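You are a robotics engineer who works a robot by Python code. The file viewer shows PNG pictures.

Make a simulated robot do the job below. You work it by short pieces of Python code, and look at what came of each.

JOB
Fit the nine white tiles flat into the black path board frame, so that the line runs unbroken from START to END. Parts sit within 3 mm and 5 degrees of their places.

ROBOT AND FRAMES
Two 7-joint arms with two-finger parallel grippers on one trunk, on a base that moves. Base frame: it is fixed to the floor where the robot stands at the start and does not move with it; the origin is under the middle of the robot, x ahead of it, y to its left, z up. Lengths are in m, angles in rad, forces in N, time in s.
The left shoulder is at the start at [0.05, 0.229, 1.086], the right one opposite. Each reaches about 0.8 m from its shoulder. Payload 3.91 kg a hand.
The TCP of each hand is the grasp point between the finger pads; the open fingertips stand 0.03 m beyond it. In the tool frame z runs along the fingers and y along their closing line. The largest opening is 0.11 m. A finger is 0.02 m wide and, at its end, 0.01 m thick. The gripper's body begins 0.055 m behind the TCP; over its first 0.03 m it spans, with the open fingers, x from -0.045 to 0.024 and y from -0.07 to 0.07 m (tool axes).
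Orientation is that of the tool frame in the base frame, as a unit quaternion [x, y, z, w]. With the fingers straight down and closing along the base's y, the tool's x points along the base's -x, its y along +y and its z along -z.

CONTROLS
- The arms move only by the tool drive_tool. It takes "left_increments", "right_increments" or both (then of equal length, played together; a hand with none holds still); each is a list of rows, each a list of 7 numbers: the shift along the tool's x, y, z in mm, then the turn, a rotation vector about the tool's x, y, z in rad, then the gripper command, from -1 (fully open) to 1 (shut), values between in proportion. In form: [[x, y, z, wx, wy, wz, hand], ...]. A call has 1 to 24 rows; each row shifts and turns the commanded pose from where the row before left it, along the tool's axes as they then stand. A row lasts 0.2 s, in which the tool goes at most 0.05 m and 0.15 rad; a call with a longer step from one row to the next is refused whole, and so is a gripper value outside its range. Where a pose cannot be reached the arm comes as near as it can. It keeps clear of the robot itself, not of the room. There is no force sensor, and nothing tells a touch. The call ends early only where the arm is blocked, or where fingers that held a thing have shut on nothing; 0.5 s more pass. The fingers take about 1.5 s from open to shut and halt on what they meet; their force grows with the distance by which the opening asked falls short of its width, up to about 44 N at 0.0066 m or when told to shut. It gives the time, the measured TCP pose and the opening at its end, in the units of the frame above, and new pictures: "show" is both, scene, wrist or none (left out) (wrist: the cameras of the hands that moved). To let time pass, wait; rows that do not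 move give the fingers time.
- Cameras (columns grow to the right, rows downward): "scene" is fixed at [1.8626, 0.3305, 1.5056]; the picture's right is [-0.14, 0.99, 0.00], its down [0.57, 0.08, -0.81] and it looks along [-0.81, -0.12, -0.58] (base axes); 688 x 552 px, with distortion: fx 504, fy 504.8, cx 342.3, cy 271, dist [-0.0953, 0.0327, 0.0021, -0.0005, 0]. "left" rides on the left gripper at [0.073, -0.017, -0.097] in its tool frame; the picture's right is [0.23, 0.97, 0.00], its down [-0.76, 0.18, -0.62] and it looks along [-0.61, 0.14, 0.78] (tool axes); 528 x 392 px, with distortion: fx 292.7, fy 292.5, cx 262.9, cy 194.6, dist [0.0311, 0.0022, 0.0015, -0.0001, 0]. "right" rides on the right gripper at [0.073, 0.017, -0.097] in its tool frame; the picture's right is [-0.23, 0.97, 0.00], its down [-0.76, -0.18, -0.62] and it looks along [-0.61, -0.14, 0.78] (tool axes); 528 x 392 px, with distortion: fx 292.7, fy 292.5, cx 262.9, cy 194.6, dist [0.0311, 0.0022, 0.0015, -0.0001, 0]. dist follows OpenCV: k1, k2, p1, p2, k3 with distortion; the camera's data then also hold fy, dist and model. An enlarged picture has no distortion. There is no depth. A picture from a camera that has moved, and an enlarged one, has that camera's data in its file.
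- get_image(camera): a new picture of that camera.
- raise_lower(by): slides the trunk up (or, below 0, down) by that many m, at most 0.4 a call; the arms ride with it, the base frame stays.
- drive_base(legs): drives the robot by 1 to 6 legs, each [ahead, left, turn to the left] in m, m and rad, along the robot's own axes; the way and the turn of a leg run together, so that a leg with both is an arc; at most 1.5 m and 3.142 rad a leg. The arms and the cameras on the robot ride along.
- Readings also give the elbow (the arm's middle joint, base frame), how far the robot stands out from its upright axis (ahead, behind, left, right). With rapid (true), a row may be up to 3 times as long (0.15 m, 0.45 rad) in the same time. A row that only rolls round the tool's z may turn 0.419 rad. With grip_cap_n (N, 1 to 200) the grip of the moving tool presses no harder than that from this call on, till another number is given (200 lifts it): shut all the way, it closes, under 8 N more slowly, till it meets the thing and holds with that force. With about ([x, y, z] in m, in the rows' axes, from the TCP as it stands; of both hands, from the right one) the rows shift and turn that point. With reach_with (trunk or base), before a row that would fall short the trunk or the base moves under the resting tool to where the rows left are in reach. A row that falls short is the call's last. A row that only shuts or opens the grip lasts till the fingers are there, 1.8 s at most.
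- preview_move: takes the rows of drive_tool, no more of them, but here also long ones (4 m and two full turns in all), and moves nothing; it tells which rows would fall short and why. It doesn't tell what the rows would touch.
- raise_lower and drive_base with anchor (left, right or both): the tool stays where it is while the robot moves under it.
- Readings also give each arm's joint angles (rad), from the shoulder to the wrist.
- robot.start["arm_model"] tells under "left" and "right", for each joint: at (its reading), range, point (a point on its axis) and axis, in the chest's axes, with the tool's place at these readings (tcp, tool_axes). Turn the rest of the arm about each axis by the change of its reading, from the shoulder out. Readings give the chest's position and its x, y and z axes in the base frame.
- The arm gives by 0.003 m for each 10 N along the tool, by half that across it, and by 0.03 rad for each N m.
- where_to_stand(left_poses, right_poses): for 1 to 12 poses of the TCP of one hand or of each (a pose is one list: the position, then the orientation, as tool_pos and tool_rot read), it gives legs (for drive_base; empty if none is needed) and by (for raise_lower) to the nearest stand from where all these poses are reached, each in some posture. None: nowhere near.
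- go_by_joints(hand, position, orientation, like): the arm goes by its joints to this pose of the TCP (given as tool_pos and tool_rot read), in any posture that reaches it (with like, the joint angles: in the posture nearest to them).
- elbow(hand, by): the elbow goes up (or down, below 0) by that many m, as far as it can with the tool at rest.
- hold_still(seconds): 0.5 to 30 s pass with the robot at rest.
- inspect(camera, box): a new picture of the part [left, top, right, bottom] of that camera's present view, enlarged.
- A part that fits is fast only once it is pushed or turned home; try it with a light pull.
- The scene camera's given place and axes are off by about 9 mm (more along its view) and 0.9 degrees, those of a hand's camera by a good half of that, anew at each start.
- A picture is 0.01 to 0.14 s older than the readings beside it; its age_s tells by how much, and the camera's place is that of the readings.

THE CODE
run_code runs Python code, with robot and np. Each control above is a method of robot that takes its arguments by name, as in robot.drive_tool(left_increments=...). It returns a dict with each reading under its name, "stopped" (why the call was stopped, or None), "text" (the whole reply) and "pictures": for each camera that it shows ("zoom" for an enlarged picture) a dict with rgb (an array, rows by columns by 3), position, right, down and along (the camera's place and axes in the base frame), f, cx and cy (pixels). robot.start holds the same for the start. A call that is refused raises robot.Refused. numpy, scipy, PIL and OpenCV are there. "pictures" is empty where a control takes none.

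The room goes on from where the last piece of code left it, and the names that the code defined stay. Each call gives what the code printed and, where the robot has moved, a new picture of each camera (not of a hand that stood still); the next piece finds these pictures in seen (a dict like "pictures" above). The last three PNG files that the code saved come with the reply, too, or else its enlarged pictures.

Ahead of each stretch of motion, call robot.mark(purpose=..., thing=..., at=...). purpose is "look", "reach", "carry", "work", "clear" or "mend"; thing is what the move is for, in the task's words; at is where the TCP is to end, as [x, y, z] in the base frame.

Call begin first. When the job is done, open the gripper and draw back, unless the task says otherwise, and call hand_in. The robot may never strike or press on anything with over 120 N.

Request:
begin()

```text
The code runs in /workdir/runs/start0.
time_s: 0.0
left_tool_pos: [0.3145, 0.4741, 1.1135]
left_tool_rot: [0.002, 1.0, 0.001, 0.0]
left_grip_width: 0.1102
left_joint angles: [2.567, -0.187, 1.902, 1.758, -2.529, -1.386, -1.302]
left_elbow: [0.2215, 0.1883, 1.3396]
right_tool_pos: [0.4417, -0.1882, 1.1016]
right_tool_rot: [0.001, 1.0, 0.001, 0.0]
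right_grip_width: 0.1101
right_joint angles: [1.841, 0.691, -1.278, 1.646, -1.304, 2.011, -2.094]
right_elbow: [0.2878, -0.4114, 1.1581]
trunk travel left (down, up): [-0.306, 0.197]
robot x, y, heading: [0.0028, 0.0015, 0.001]
stands out: [0.489, 0.295, 0.545, 0.481]
chest position: [0.0002, -0.0006, 1.0857]
chest axes: [[1.0, 0.0, 0.0], [0.0, 1.0, 0.0], [0.0, 0.0, 1.0]]
at 0 s; pictures: scene, right, left
```

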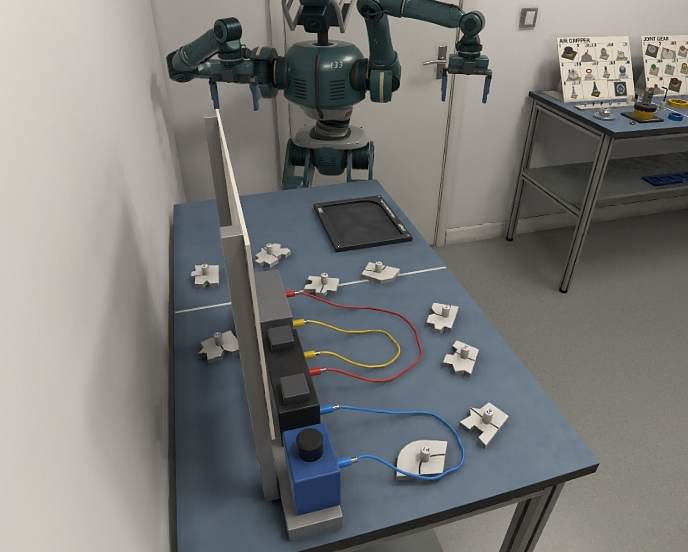

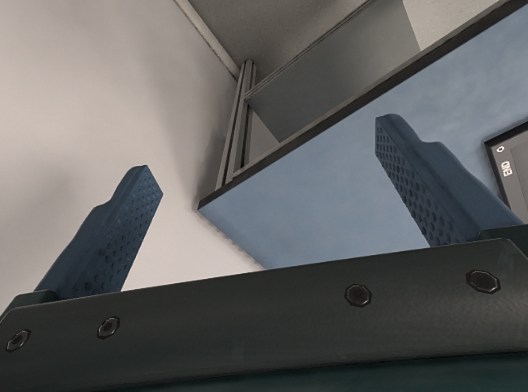

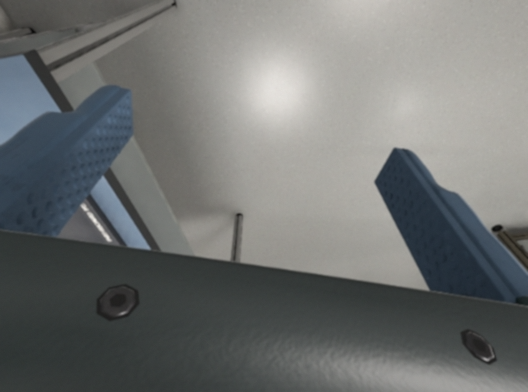

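```python
print(robot.start.keys())
print(robot.start['text'])
print(robot.start['arm_model'])
for k,p in robot.start['pictures'].items():
    print(k,{a:b for a,b in p.items() if a!='rgb'})
r=robot.inspect(camera='scene',box=[300,180,430,270])
print({a:b for a,b in r['pictures']['zoom'].items() if a!='rgb'}, r['pictures']['zoom']['rgb'].shape)
r=robot.inspect(camera='scene',box=[170,220,350,380])
r=robot.inspect(camera='scene',box=[340,250,600,500])
```

```text
dict_keys(['stopped', 'text', 'time_s', 'left_tool_pos', 'left_tool_rot', 'left_grip_width', 'left_joint angles', 'left_elbow', 'right_tool_pos', 'right_tool_rot', 'right_grip_width', 'right_joint angles', 'right_elbow', 'trunk travel left (down, up)', 'robot x, y, heading', 'stands out', 'chest position', 'chest axes', 'pictures', 'arm_model'])
time_s: 0.0
left_tool_pos: [0.3145, 0.4741, 1.1135]
left_tool_rot: [0.002, 1.0, 0.001, 0.0]
left_grip_width: 0.1102
left_joint angles: [2.567, -0.187, 1.902, 1.758, -2.529, -1.386, -1.302]
left_elbow: [0.2215, 0.1883, 1.3396]
right_tool_pos: [0.4417, -0.1882, 1.1016]
right_tool_rot: [0.001, 1.0, 0.001, 0.0]
right_grip_width: 0.1101
right_joint angles: [1.841, 0.691, -1.278, 1.646, -1.304, 2.011, -2.094]
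right_elbow: [0.2878, -0.4114, 1.1581]
trunk travel left (down, up): [-0.306, 0.197]
robot x, y, heading: [0.0028, 0.0015, 0.001]
stands out: [0.489, 0.295, 0.545, 0.481]
chest position: [0.0002, -0.0006, 1.0857]
chest axes: [[1.0, 0.0, 0.0], [0.0, 1.0, 0.0], [0.0, 0.0, 1.0]]
{'left': {'at': [2.56686, -0.18623, 1.90223, 1.75685, -2.52985, -1.38597, -1.30132], 'range': [[-1.15192, 2.96706], [-0.40143, 2.56563], [-2.56563, 2.56563], [0.03491, 2.51327], [-2.86234, 2.86234], [-2.00713, 2.00713], [-3.00197, 3.00197]], 'point': [[0.05, 0.1646, 0.0], [0.05, 0.229, 0.0], [0.0997, 0.2118, 0.0767], [0.223, 0.1902, 0.2551], [0.2601, 0.2809, 0.2537], [0.3138, 0.4742, 0.2166], [0.3138, 0.4743, 0.1616]], 'axis': [[0.0, -1.0, 0.0], [-0.8393, 0.0, 0.5436], [-0.5342, 0.1851, -0.8248], [-0.7609, 0.3198, 0.5646], [-0.2632, -0.9474, 0.182], [0.9635, -0.2676, 0.0001], [-0.0006, -0.0017, 1.0]], 'slides': [False, False, False, False, False, False, False], 'tcp': [0.3139, 0.4745, 0.0266], 'tool_axes': [[-1.0, 0.0015, -0.0006], [0.0015, 1.0, 0.0017], [0.0006, 0.0017, -1.0]]}, 'right': {'at': [1.8408, 0.69185, -1.27688, 1.64585, -1.30446, 2.00992, -2.09405], 'range': [[-1.15192, 2.96706], [-0.40143, 2.56563], [-2.56563, 2.56563], [0.03491, 2.51327], [-2.86234, 2.86234], [-2.00713, 2.00713], [-3.00197, 3.00197]], 'point': [[0.05, -0.1646, 0.0], [0.05, -0.229, 0.0], [0.119, -0.2883, 0.0191], [0.2903, -0.412, 0.0725], [0.3495, -0.3485, 0.1181], [0.4421, -0.1888, 0.2049], [0.4421, -0.1888, 0.1499]], 'axis': [[0.0, -1.0, 0.0], [0.2667, 0.0, -0.9638], [0.7422, -0.638, 0.2053], [-0.4334, -0.2231, 0.8732], [0.4542, 0.7828, 0.4254], [-0.865, 0.5017, 0.0003], [-0.0002, 0.0004, -1.0]], 'slides': [False, False, False, False, False, False, False], 'tcp': [0.4421, -0.1887, 0.0149], 'tool_axes': [[-1.0, 0.0024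, 0.0002], [0.0024, 1.0, 0.0004], [-0.0002, 0.0004, -1.0]]}}
scene {'position': array([1.8626, 0.3305, 1.5056]), 'right': array([-0.1449,  0.9894,  0.    ]), 'down': array([ 0.5743,  0.0841, -0.8143]), 'along': array([-0.8057, -0.118 , -0.5804]), 'f': 504.0, 'cx': 342.3, 'cy': 271.0, 'fy': 504.8, 'dist': array([-0.0953,  0.0327,  0.0021, -0.0005,  0.    ]), 'model': 'radial', 'age_s': 0.033}
right {'position': array([ 0.3694, -0.1709,  1.1992]), 'right': array([0.2284, 0.9736, 0.0013]), 'down': array([ 0.7621, -0.1796,  0.6221]), 'along': array([ 0.6059, -0.1411, -0.7829]), 'f': 292.7, 'cx': 262.9, 'cy': 194.6, 'fy': 292.5, 'dist': array([ 0.0311,  0.0022,  0.0015, -0.0001,  0.    ]), 'model': 'radial', 'age_s': 0.022}
left {'position': array([0.2408, 0.4568, 1.211 ]), 'right': array([-0.2254,  0.9743,  0.0024]), 'down': array([0.7609, 0.1745, 0.625 ]), 'along': array([ 0.6085,  0.1427, -0.7806]), 'f': 292.7, 'cx': 262.9, 'cy': 194.6, 'fy': 292.5, 'dist': array([ 0.0311,  0.0022,  0.0015, -0.0001,  0.    ]), 'model': 'radial', 'age_s': 0.018}
{'position': array([1.8626, 0.3305, 1.5056]), 'right': array([-0.1449,  0.9894,  0.    ]), 'down': array([ 0.5743,  0.0841, -0.8143]), 'along': array([-0.8057, -0.118 , -0.5804]), 'f': 2650.1, 'cx': 223.3, 'cy': 517.3, 'age_s': 0.033} (548, 688, 3)
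at 0 s; pictures: 002_zoom.png, 003_zoom.png, 004_zoom.png
```

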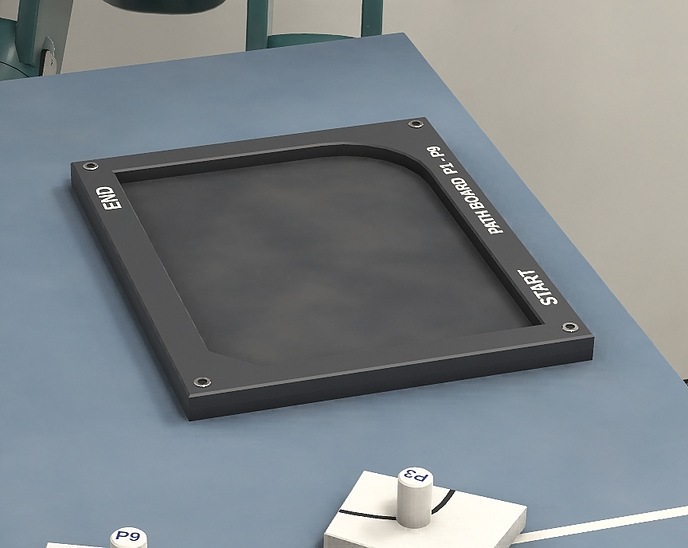

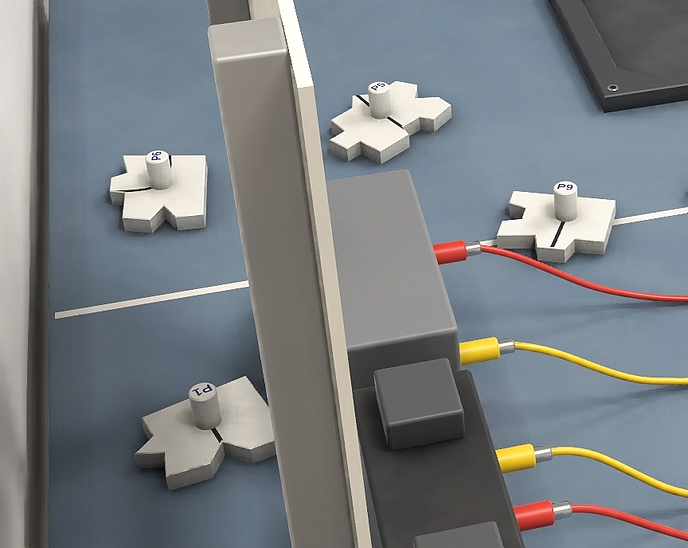

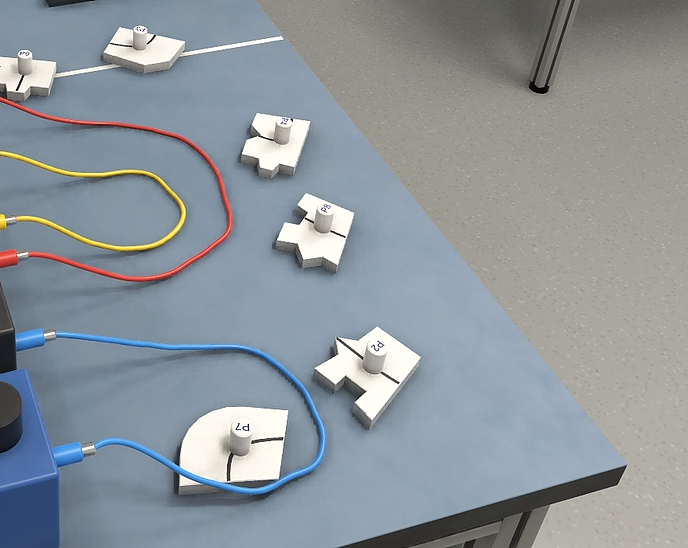

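```python
import cv2, pickle
from PIL import Image
from scipy.spatial.transform import Rotation as Rot
def ray(p,uv):
    uv=np.atleast_2d(np.array(uv,float))
    K=np.array([[p['f'],0,p['cx']],[0,p.get('fy',p['f']),p['cy']],[0,0,1]])
    d=p.get('dist',None)
    if d is None: d=np.zeros(5)
    n=cv2.undistortPointsIter(uv.reshape(-1,1,2),K,np.array(d,float),None,None,(3,50,1e-10)).reshape(-1,2)
    v=n[:,0:1]*p['right']+n[:,1:2]*p['down']+p['along']
    return v
def onz(p,uv,z):
    v=ray(p,uv); o=np.array(p['position'])
    t=(z-o[2])/v[:,2]
    return o+v*t[:,None]
def proj(p,X):
    X=np.atleast_2d(np.array(X,float))-np.array(p['position'])
    R=np.array([p['right'],p['down'],p['along']])
    c=X@np.linalg.inv(R)
    K=np.array([[p['f'],0,p['cx']],[0,p.get('fy',p['f']),p['cy']],[0,0,1]])
    d=p.get('dist',None)
    if d is None: d=np.zeros(5)
    return cv2.projectPoints(c.reshape(-1,1,3),np.zeros(3),np.zeros(3),K,np.array(d,float))[0].reshape(-1,2)
def tri(obs):
    A=np.zeros((3,3));b=np.zeros(3)
    for p,uv in obs:
        v=ray(p,uv)[0];v/=np.linalg.norm(v);M=np.eye(3)-np.outer(v,v);A+=M;b+=M@np.array(p['position'])
    X=np.linalg.solve(A,b)
    return X,[ (proj(p,X)[0]-uv).round(1) for p,uv in obs]
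S0=robot.start['pictures']
print(tri([(S0['scene'],(174,205)),(S0['right'],(197,210))]))
print(tri([(S0['scene'],(313.5,204)),(S0['right'],(487,142))]))
print(tri([(S0['scene'],(376,180)),(S0['left'],(25,54))]))
Z={}
boxes={'P6':[185,255,230,295],'P5':[250,235,296,275],'P9':[300,265,345,300],'P3':[357,253,403,288],'P1':[194,322,244,367],'P4':[420,295,466,340],'P8':[436,335,486,382],'P2':[455,397,515,450],'P7':[388,430,468,490]}
ims=[]
for k,b in boxes.items():
    r=robot.inspect(camera='scene',box=b); Z[k]=r['pictures']['zoom']; print(k,Z[k]['rgb'].shape,Z[k]['f'])
ks=list(boxes)
for j in range(3):
    Image.fromarray(np.hstack([cv2.resize(Z[k]['rgb'],(688,548)) for k in ks[3*j:3*j+3]])).save(f'z{j}.png')
```

```text
(array([ 0.65993872, -0.34582294,  0.8268644 ]), [array([-2.4, -1.2]), array([ 3.7, -2.8])])
(array([0.62764527, 0.07286964, 0.84139588]), [array([ 1.7, -0.8]), array([-5. ,  1.3])])
(array([0.39589119, 0.213954  , 0.8219094 ]), [array([-3.1, -2.2]), array([13.1,  2.8])])
P6 (548, 688, 3) 6845.9
P5 (548, 688, 3) 6890.2
P9 (548, 688, 3) 7434.9
P3 (548, 688, 3) 7434.9
P1 (548, 688, 3) 6043.6
P4 (548, 688, 3) 6101.2
P8 (548, 688, 3) 5781.3
P2 (548, 688, 3) 4987.6
P7 (548, 688, 3) 4208.5
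at 0 s; pictures: none, as the robot has not moved
```

View /workdir/runs/start0/z0.png

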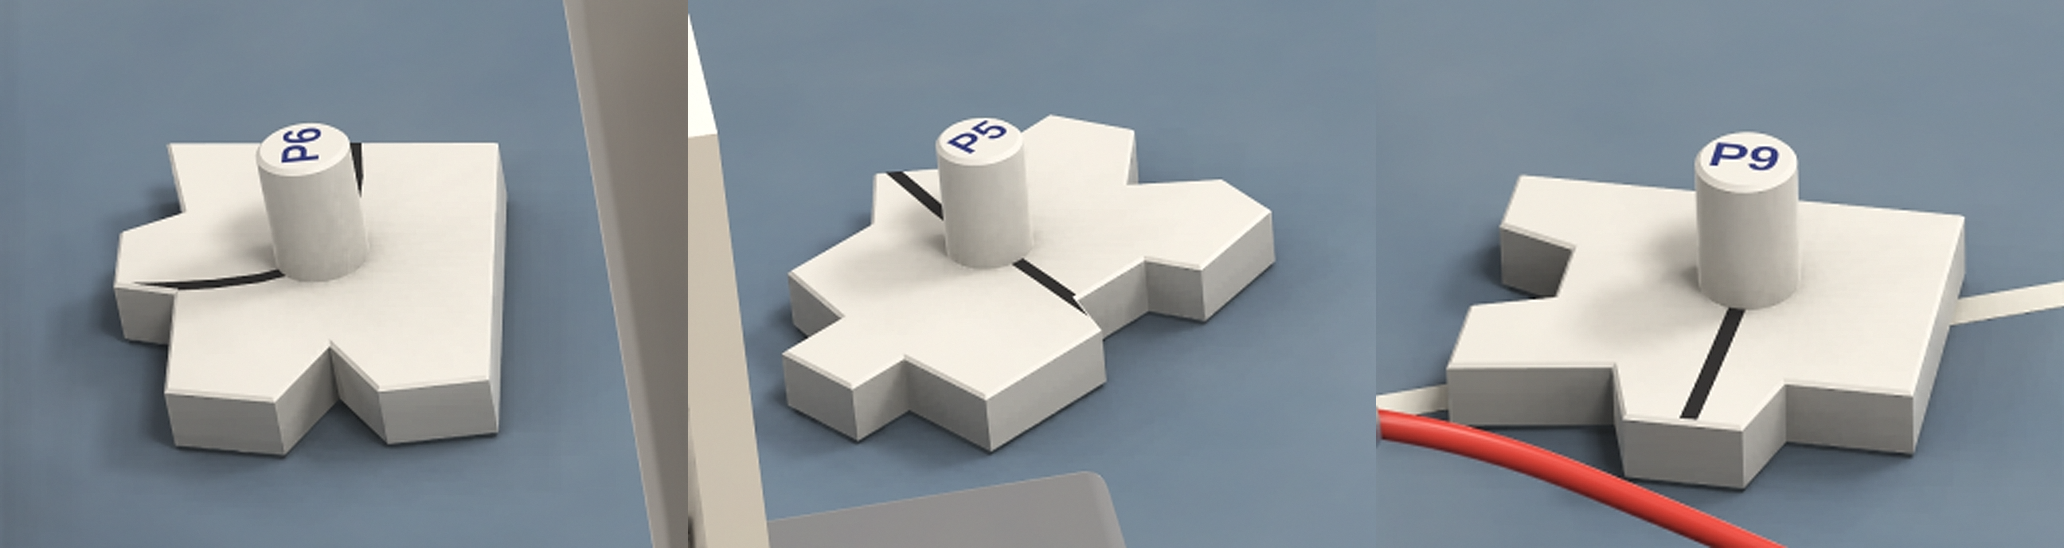

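View /workdir/runs/start0/z1.png

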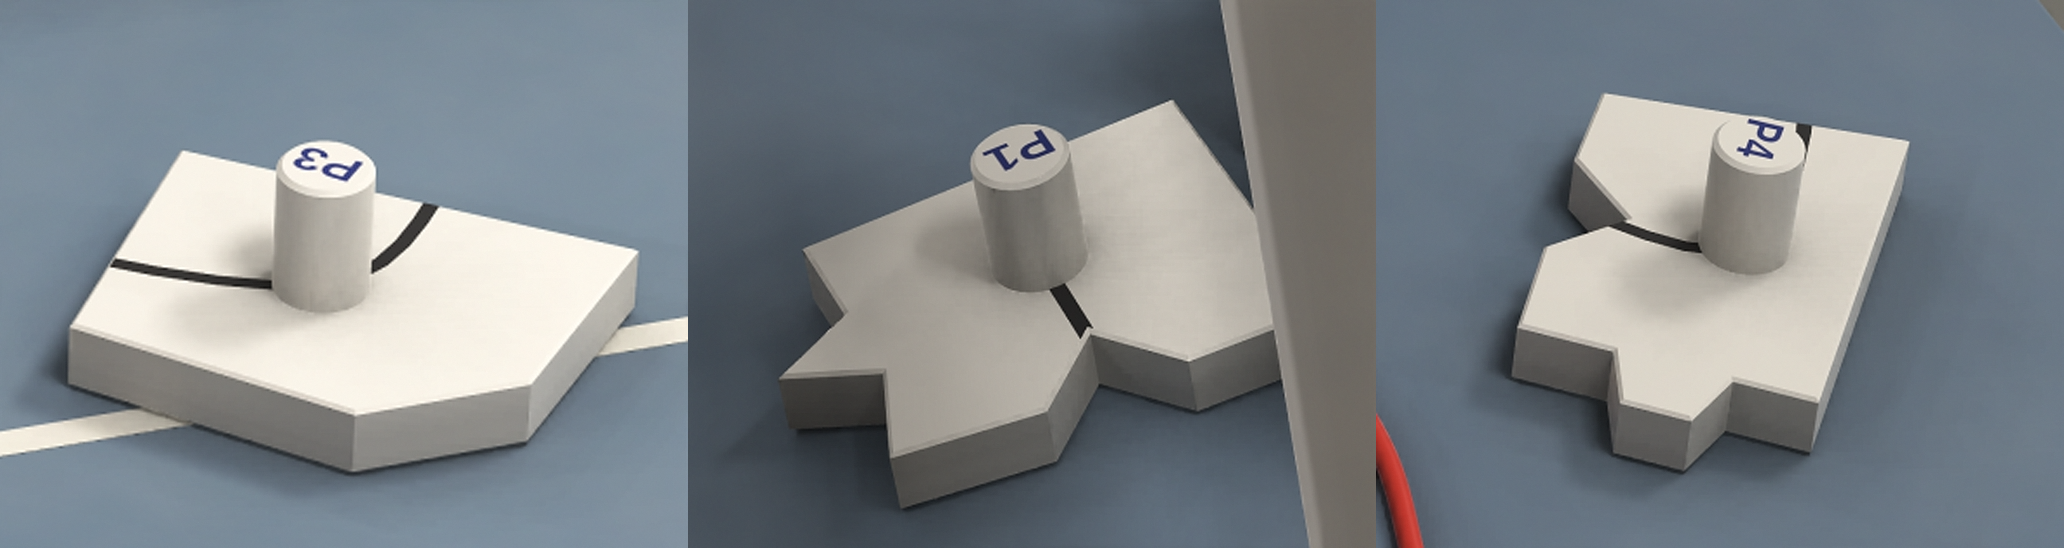

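View /workdir/runs/start0/z2.png

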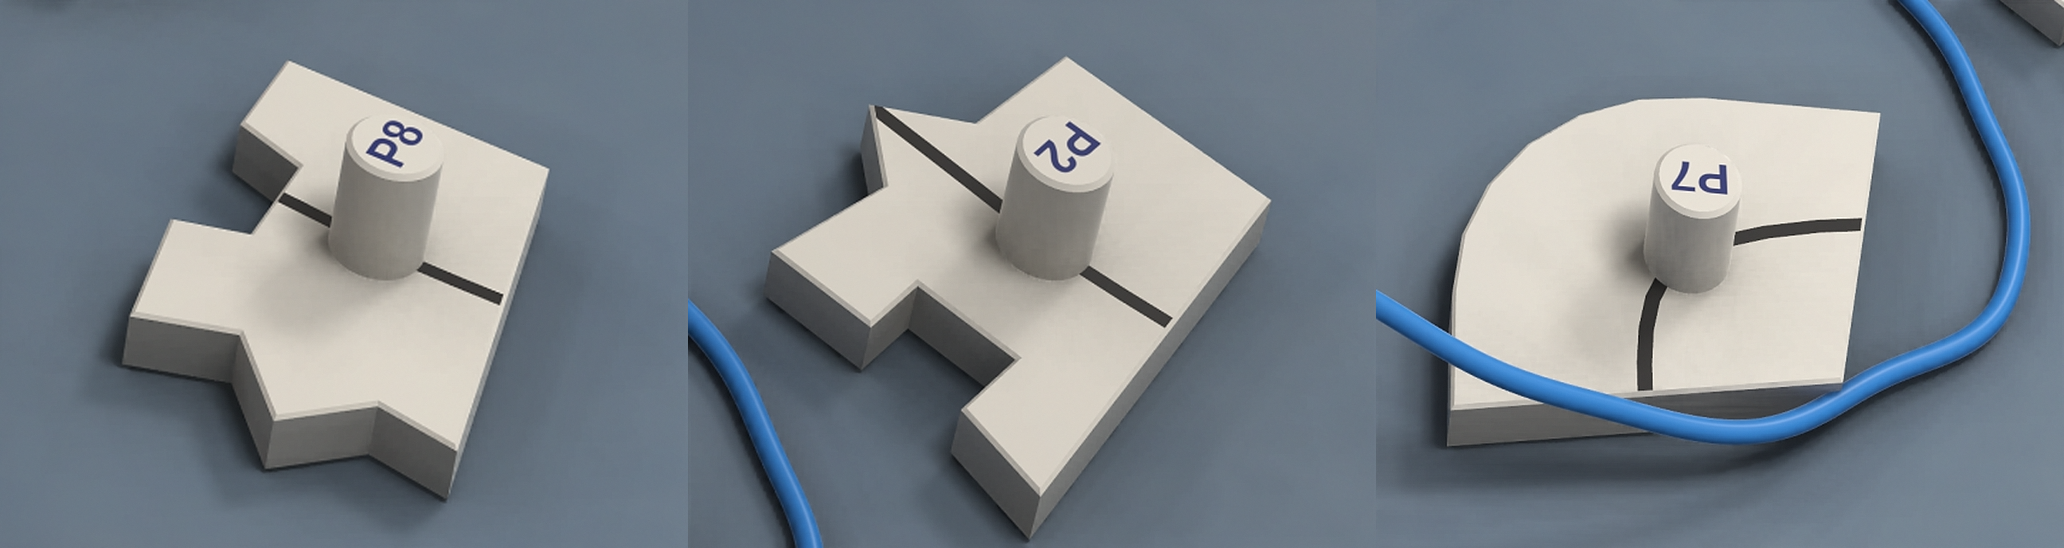

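```python
def topview(p,z,x0,x1,y0,y1,res):
    # image: right = -y, up = +x
    xs=np.arange(x1,x0,-res); ys=np.arange(y1,y0,-res)
    X,Y=np.meshgrid(xs,ys,indexing='ij')
    P=np.stack([X.ravel(),Y.ravel(),np.full(X.size,z)],1)
    uv=proj(p,P).reshape(X.shape+(2,)).astype(np.float32)
    c=(P-np.array(p['position']))@np.array(p['along'])
    uv[(c<0.02).reshape(X.shape)]=-10
    return cv2.remap(p['rgb'],uv[...,0],uv[...,1],cv2.INTER_LINEAR)
def grid(im,x0,x1,y0,y1,res,st):
    im=im.copy()
    for x in np.arange(np.ceil(x0/st)*st,x1,st):
        r=int((x1-x)/res); cv2.line(im,(0,r),(im.shape[1],r),(0,255,0),1); cv2.putText(im,f'{x:.2f}',(2,r-2),0,0.4,(255,255,0),1)
    for y in np.arange(np.ceil(y0/st)*st,y1,st):
        c=int((y1-y)/res); cv2.line(im,(c,0),(c,im.shape[0]),(0,255,0),1); cv2.putText(im,f'{y:.2f}',(c+2,12),0,0.4,(255,255,0),1)
    return im
a=(0.2,1.8,-0.5,0.9,0.0015)
Image.fromarray(grid(topview(S0['scene'],0.825,*a),*a,0.1)).save('top.png')
a=(-2.5,1.5,-1,2.5,0.004)
Image.fromarray(grid(topview(S0['scene'],0.0,*a),*a,0.5)).save('floor.png')
r=robot.inspect(camera='scene',box=[150,0,520,290])
Image.fromarray(r['pictures']['zoom']['rgb']).save('rob.png')
```

```text
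at 0 s; pictures: top.png, floor.png, rob.png
```

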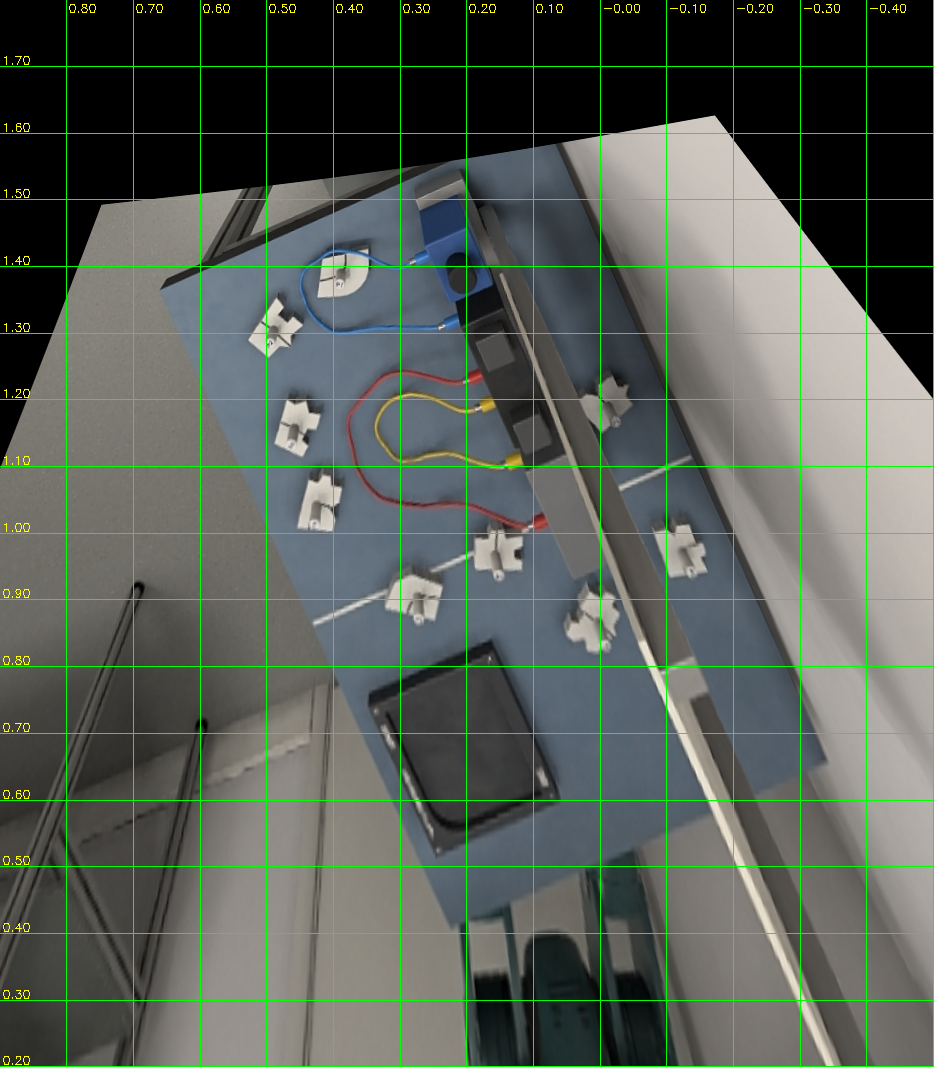

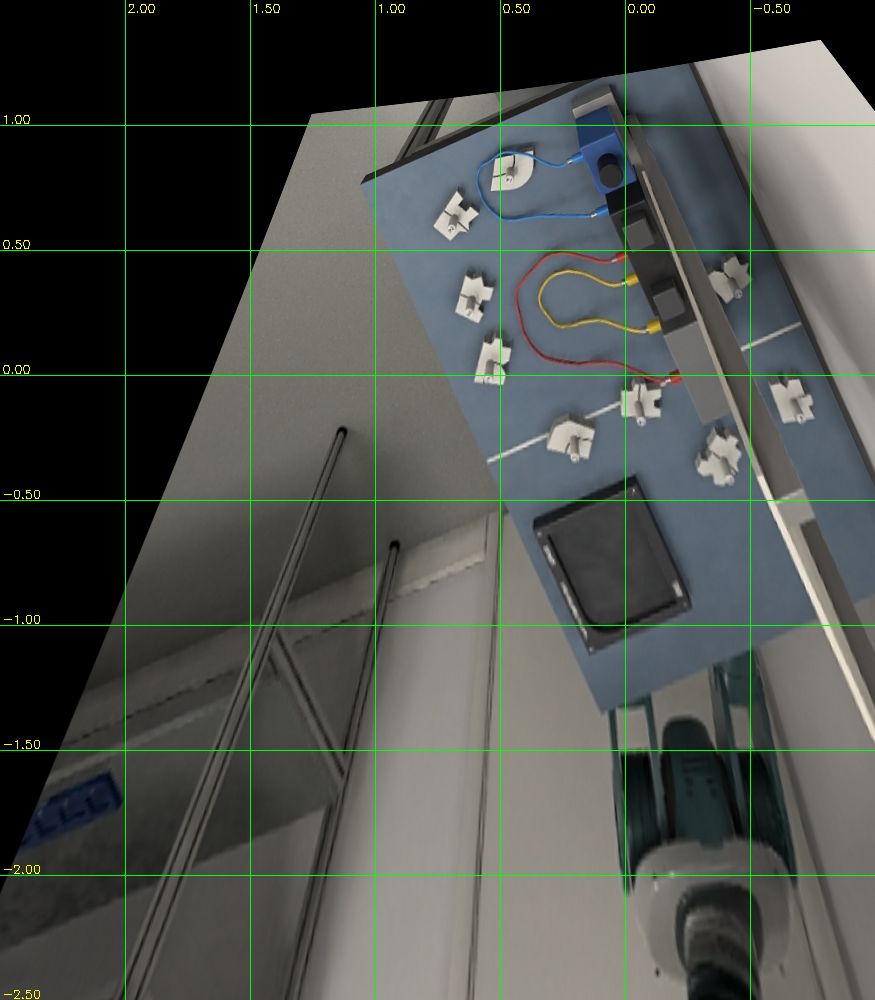

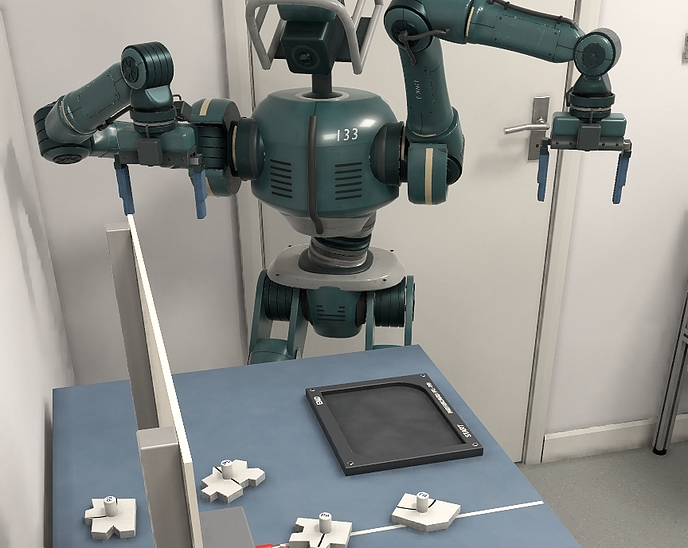

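```python
V={'P6':(0,[(168,144),(499,143),(490,378),(380,390),(331,343),(275,400),(165,393),(175,292),(115,287),(121,233),(182,212)]),
'P5':(688,[(877,174),(965,170),(1051,115),(1134,130),(1128,184),(1222,180),(1272,211),(1201,268),(1145,260),(1078,298),(1101,330),(988,398),(905,357),(853,389),(783,353),(843,318),(789,273),(872,224)]),
'P9':(1376,[(1521,176),(1965,215),(1913,394),(1786,385),(1744,429),(1622,419),(1614,366),(1448,367),(1472,306),(1557,297),(1576,247),(1501,227)]),
'P3':(0,[(183,151),(638,251),(530,385),(354,414),(70,326)]),
'P1':(688,[(804,249),(1173,100),(1320,310),(1192,360),(1090,330),(1047,411),(891,458),(885,373),(779,378),(845,316)]),
'P4':(1376,[(1604,94),(1909,141),(1818,400),(1732,380),(1691,420),(1619,403),(1615,350),(1518,325),(1546,247),(1630,219),(1575,160)]),
'P8':(0,[(289,61),(549,170),(457,449),(378,404),(274,419),(243,333),(130,315),(172,220),(252,233),(301,166),(241,125)]),
'P2':(688,[(1066,57),(1271,201),(1041,494),(962,410),(1019,358),(918,284),(871,325),(772,251),(886,187),(871,105),(976,123)]),
'P7':(1376,[(1880,113),(1843,381),(1452,408),(1455,290),(1463,237),(1488,186),(1528,143),(1579,115),(1638,100),(1700,98)])}
KT={'P6':(304,146),'P5':(980-688,138),'P9':(1746-1376,158),'P3':(326,165),'P1':(1020-688,153),'P4':(1759-1376,141),'P8':(394,143),'P2':(1065-688,149),'P7':(1698-1376,178)}
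Vpx={k:np.array(v[1],float)-[v[0],0] for k,v in V.items()}
zt=0.837
ims=[]
for k in sorted(V):
    P=onz(Z[k],Vpx[k],zt); c=P.mean(0)
    d=np.roll(P,-1,0)-P
    print(k,c.round(3),'len',(np.linalg.norm(d,axis=1)*1000).round(1),'ang',np.degrees(np.arctan2(d[:,1],d[:,0])).round(1))
    a=(c[0]-0.07,c[0]+0.07,c[1]-0.07,c[1]+0.07,0.0004)
    im=topview(Z[k],zt,*a)[:350,:350].copy(); ims.append(im)
Image.fromarray(np.vstack([np.hstack(ims[3*j:3*j+3]) for j in range(3)])).save('tiles.png')
ZF=robot.inspect(camera='scene',box=[308,185,418,262])['pictures']['zoom']
a=(0.5,0.86,0.03,0.39,0.0004)
Image.fromarray(topview(ZF,0.84,*a)).save('frame_top.png')
Image.fromarray(cv2.resize(ZF['rgb'],None,fx=2,fy=2,interpolation=cv2.INTER_CUBIC)).save('frame.png')
```

```text
P1 [ 1.219 -0.004  0.837] len [62.9 58.3 21.2 18.4 17.9 24.  18.9 16.2 15.4 18.1] ang [ 132.1   41.6  -50.3 -102.7   -2.   -57.1 -156.5  -77.8  160.6 -138.3]
P2 [1.319 0.476 0.837] len [39.8 75.2 17.6 14.8 19.2 12.1 19.4 24.7 16.8 17.1 22.9] ang [  50.   -34.2 -141.6  139.2 -129.1  -41.1 -129.3  129.3 -175.2   85.7
  135.4]
P3 [0.928 0.282 0.837] len [74.9 40.4 28.2 48.  51.3] ang [  76.8  -20.8  -66.4 -110.   166.1]
P4 [1.069 0.411 0.837] len [52.1 71.6 14.1 12.7 11.8 13.  16.3 21.1 16.9 17.1 19.4] ang [  84.1  -14.1 -101.9  -32.1 -102.  -177.3 -104.   167.8  123.8 -147.3
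  165.3]
P5 [0.888 0.016 0.837] len [15.6 22.7 16.3 17.9 16.7 14.1 21.3 10.4 15.9 11.1 26.8 20.  12.3 17.4
 14.  18.1 20.  16.3] ang [ 103.2  152.3   80.3   10.6  102.8   52.3  -22.5  -95.8  -32.9   35.2
  -31.3 -119.9  -30.  -120.6  148.8 -132.8  149.7 -167.3]
P6 [ 1.001 -0.118  0.837] len [56.5 68.1 17.5 16.8 16.5 18.4 28.3 10.4 15.7 10.7 21.3] ang [  98.6   18.5  -71.  -131.6  -11.7  -87.6 -161.4  -89.5 -161.4  133.
 -152. ]
P7 [1.391 0.374 0.837] len [56.7 68.9 23.1 10.9 11.9 12.2 11.7 11.8 11.6 33. ] ang [  -7.9  -77.4 -178.1  175.7  160.7  146.1  129.1  114.3  100.5   92.7]
P8 [1.176 0.445 0.837] len [45.6 67.  14.  17.1 18.4 17.7 23.4 12.7 18.7 12.5 18.6] ang [  64.   -16.2 -123.9  -71.1 -166.9  -94.4  162.4   85.   153.2 -131.4
  153.1]
P9 [0.997 0.148 0.837] len [68.7 45.  18.8 12.  18.1 12.8 24.5 15.2 12.8 12.7 12.7 13.3] ang [  89.9   -1.1  -88.3  -20.9  -89.2 -163.9  -81.1  178.2  108.4  178.2
 -105.3  178.3]
at 0 s; pictures: tiles.png, frame_top.png, frame.png
```

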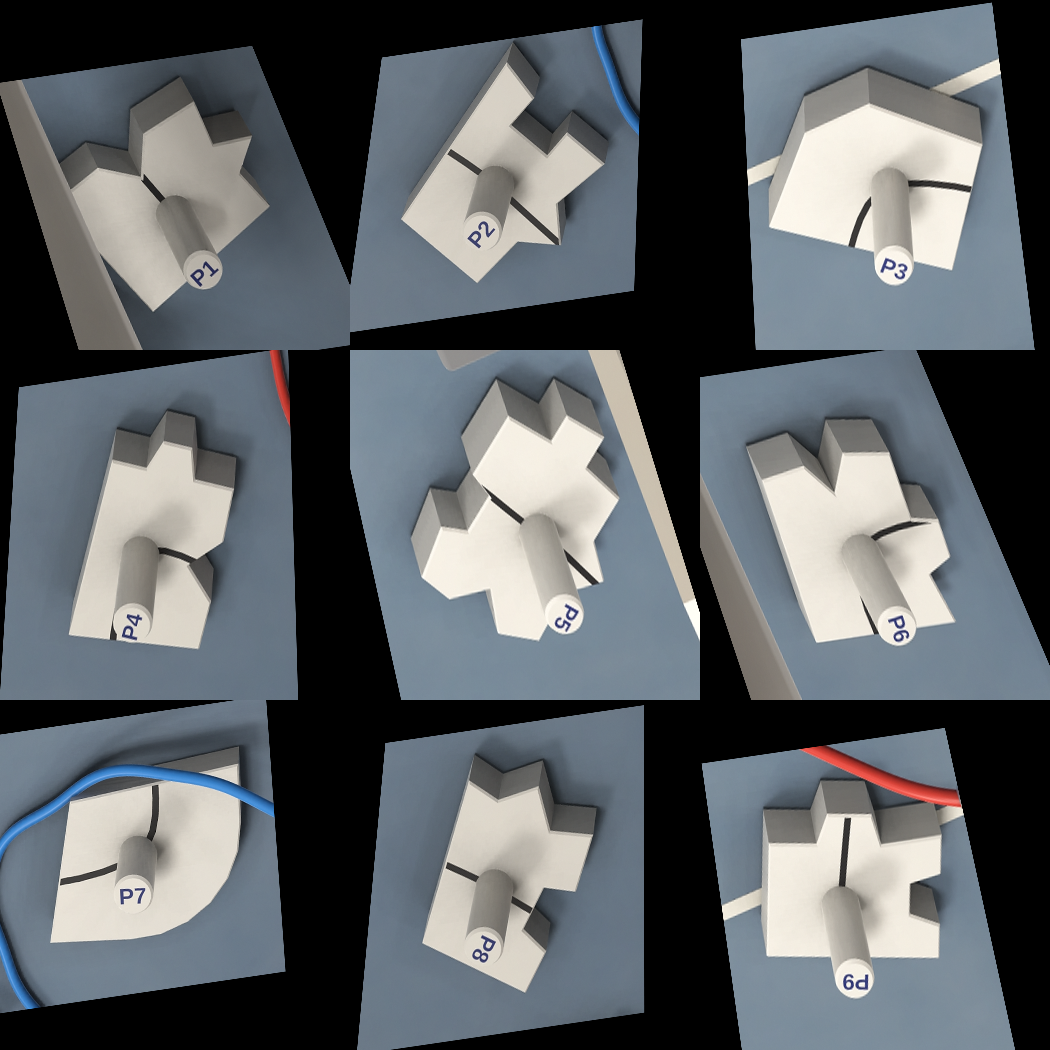

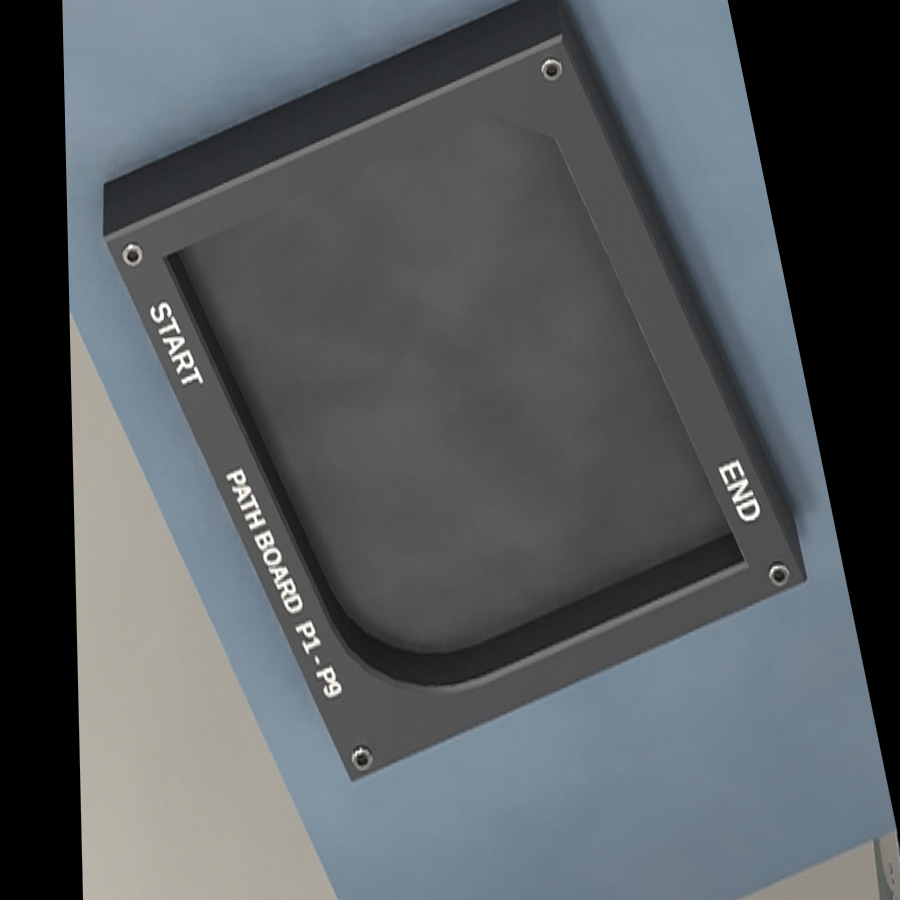

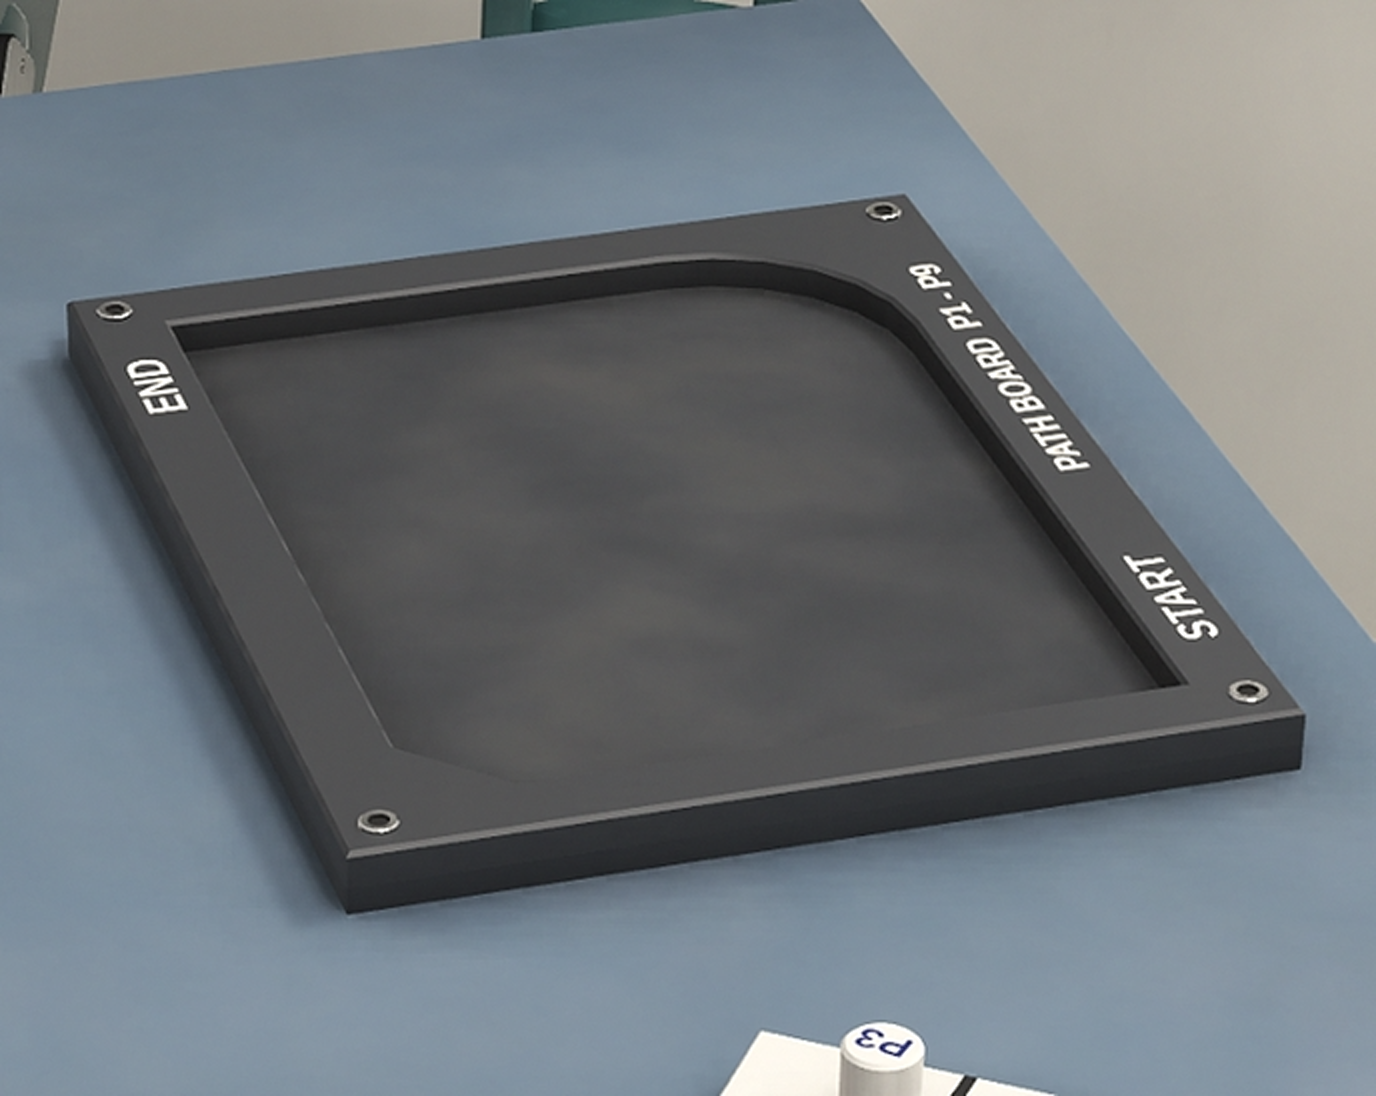

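```python
TH0={'P1':-48,'P2':-40,'P3':-110.3,'P4':-13,'P5':149.5,'P6':-161.5,'P7':-87.6,'P8':153.5,'P9':89.5}
def R2(a): return np.array([[np.cos(a),-np.sin(a)],[np.sin(a),np.cos(a)]])
cell={'P1':(0,0),'P2':(0,1),'P3':(0,2),'P4':(1,2),'P5':(1,1),'P6':(1,0),'P7':(2,0),'P8':(2,1),'P9':(2,2)}
im=np.full((1000,1100,3),255,np.uint8)
for k in sorted(V):
    P=onz(Z[k],Vpx[k],zt)[:,:2]; kn=onz(Z[k],KT[k],zt+0.025)[0,:2]
    L=(P-kn)@R2(np.radians(TH0[k]))*1000
    print(k,kn.round(4),L.round(1).tolist())
    c=np.array(cell[k])*[85,75]+[50,50]
    q=((L+c)*4); q[:,1]=1000-q[:,1]
    cv2.polylines(im,[q.astype(np.int32)],True,(0,0,0),1); cv2.circle(im,(int(c[0]*4),int(1000-c[1]*4)),32,(255,0,0),1); cv2.putText(im,k,(int(c[0]*4)-12,int(1000-c[1]*4)),0,0.6,(0,0,255),1)
Image.fromarray(im).save('asm.png')
ZP=robot.inspect(camera='scene',box=[160,95,340,330])['pictures']['zoom']
ZP2=robot.inspect(camera='scene',box=[160,330,380,552])['pictures']['zoom']
Image.fromarray(cv2.resize(ZP['rgb'],None,fx=2,fy=2,interpolation=cv2.INTER_CUBIC)).save('pan1.png')
Image.fromarray(cv2.resize(ZP2['rgb'],None,fx=2,fy=2,interpolation=cv2.INTER_CUBIC)).save('pan2.png')
```

```text
P1 [ 1.2063 -0.0022] [[29.7, -25.5], [-33.2, -25.7], [-32.7, 32.6], [-11.5, 31.7], [-0.9, 16.7], [11.5, 29.6], [35.2, 25.8], [29.2, 8.0], [43.3, -0.1], [29.8, -7.5]]
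P2 [1.3168 0.4872] [[-36.5, -20.1], [-36.5, 19.7], [38.3, 27.3], [34.7, 10.1], [19.9, 10.3], [20.2, -8.9], [32.3, -9.2], [32.6, -28.6], [8.3, -24.0], [-3.6, -35.8], [-13.6, -22.0]]
P3 [0.927  0.2765] [[36.2, -26.0], [-38.2, -35.3], [-37.8, 5.1], [-17.5, 24.7], [30.5, 25.0]]
P4 [1.0606 0.4244] [[-34.1, -31.1], [-40.5, 20.5], [31.0, 19.2], [31.3, 5.1], [43.3, 0.9], [43.5, -10.9], [31.0, -14.4], [30.7, -30.7], [9.6, -31.0], [-2.7, -19.5], [-14.7, -31.7]]
P5 [0.8892 0.0123] [[6.3, 35.6], [17.1, 24.3], [39.8, 25.4], [45.6, 10.1], [32.1, -1.7], [43.6, -13.8], [41.8, -27.8], [20.8, -30.8], [16.4, -21.3], [0.5, -20.7], [-4.0, -30.8], [-30.9, -30.4], [-31.1, -10.4], [-43.4, -10.5], [-43.4, 6.8], [-29.4, 6.7], [-25.6, 24.3], [-5.6, 24.4]]
P6 [ 0.9932 -0.11  ] [[42.2, 28.4], [32.5, -27.3], [-35.6, -27.2], [-35.8, -9.7], [-21.3, -1.3], [-35.6, 7.0], [-30.5, 24.7], [-2.1, 24.7], [1.1, 34.6], [16.7, 34.6], [21.2, 24.9]]
P7 [1.4011 0.3883] [[-36.9, -35.2], [-26.8, 20.6], [40.9, 32.8], [40.7, 9.7], [39.5, -1.2], [35.1, -12.2], [27.8, -22.0], [18.5, -29.0], [7.5, -33.4], [-3.9, -35.0]]
P8 [1.1735 0.4571] [[34.3, 29.8], [34.8, -15.8], [-31.2, -27.8], [-29.4, -13.9], [-41.6, -1.9], [-27.4, 9.8], [-34.1, 26.2], [-10.9, 29.8], [-6.2, 18.0], [12.5, 17.9], [15.7, 30.0]]
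P9 [0.9884 0.1627] [[-39.9, 24.0], [28.7, 24.5], [28.2, -20.5], [9.4, -21.2], [5.2, -32.5], [-12.9, -32.9], [-16.5, -20.6], [-40.7, -24.6], [-40.4, -9.4], [-28.3, -5.3], [-28.0, 7.4], [-40.2, 10.7]]
at 0 s; pictures: asm.png, pan1.png, pan2.png
```

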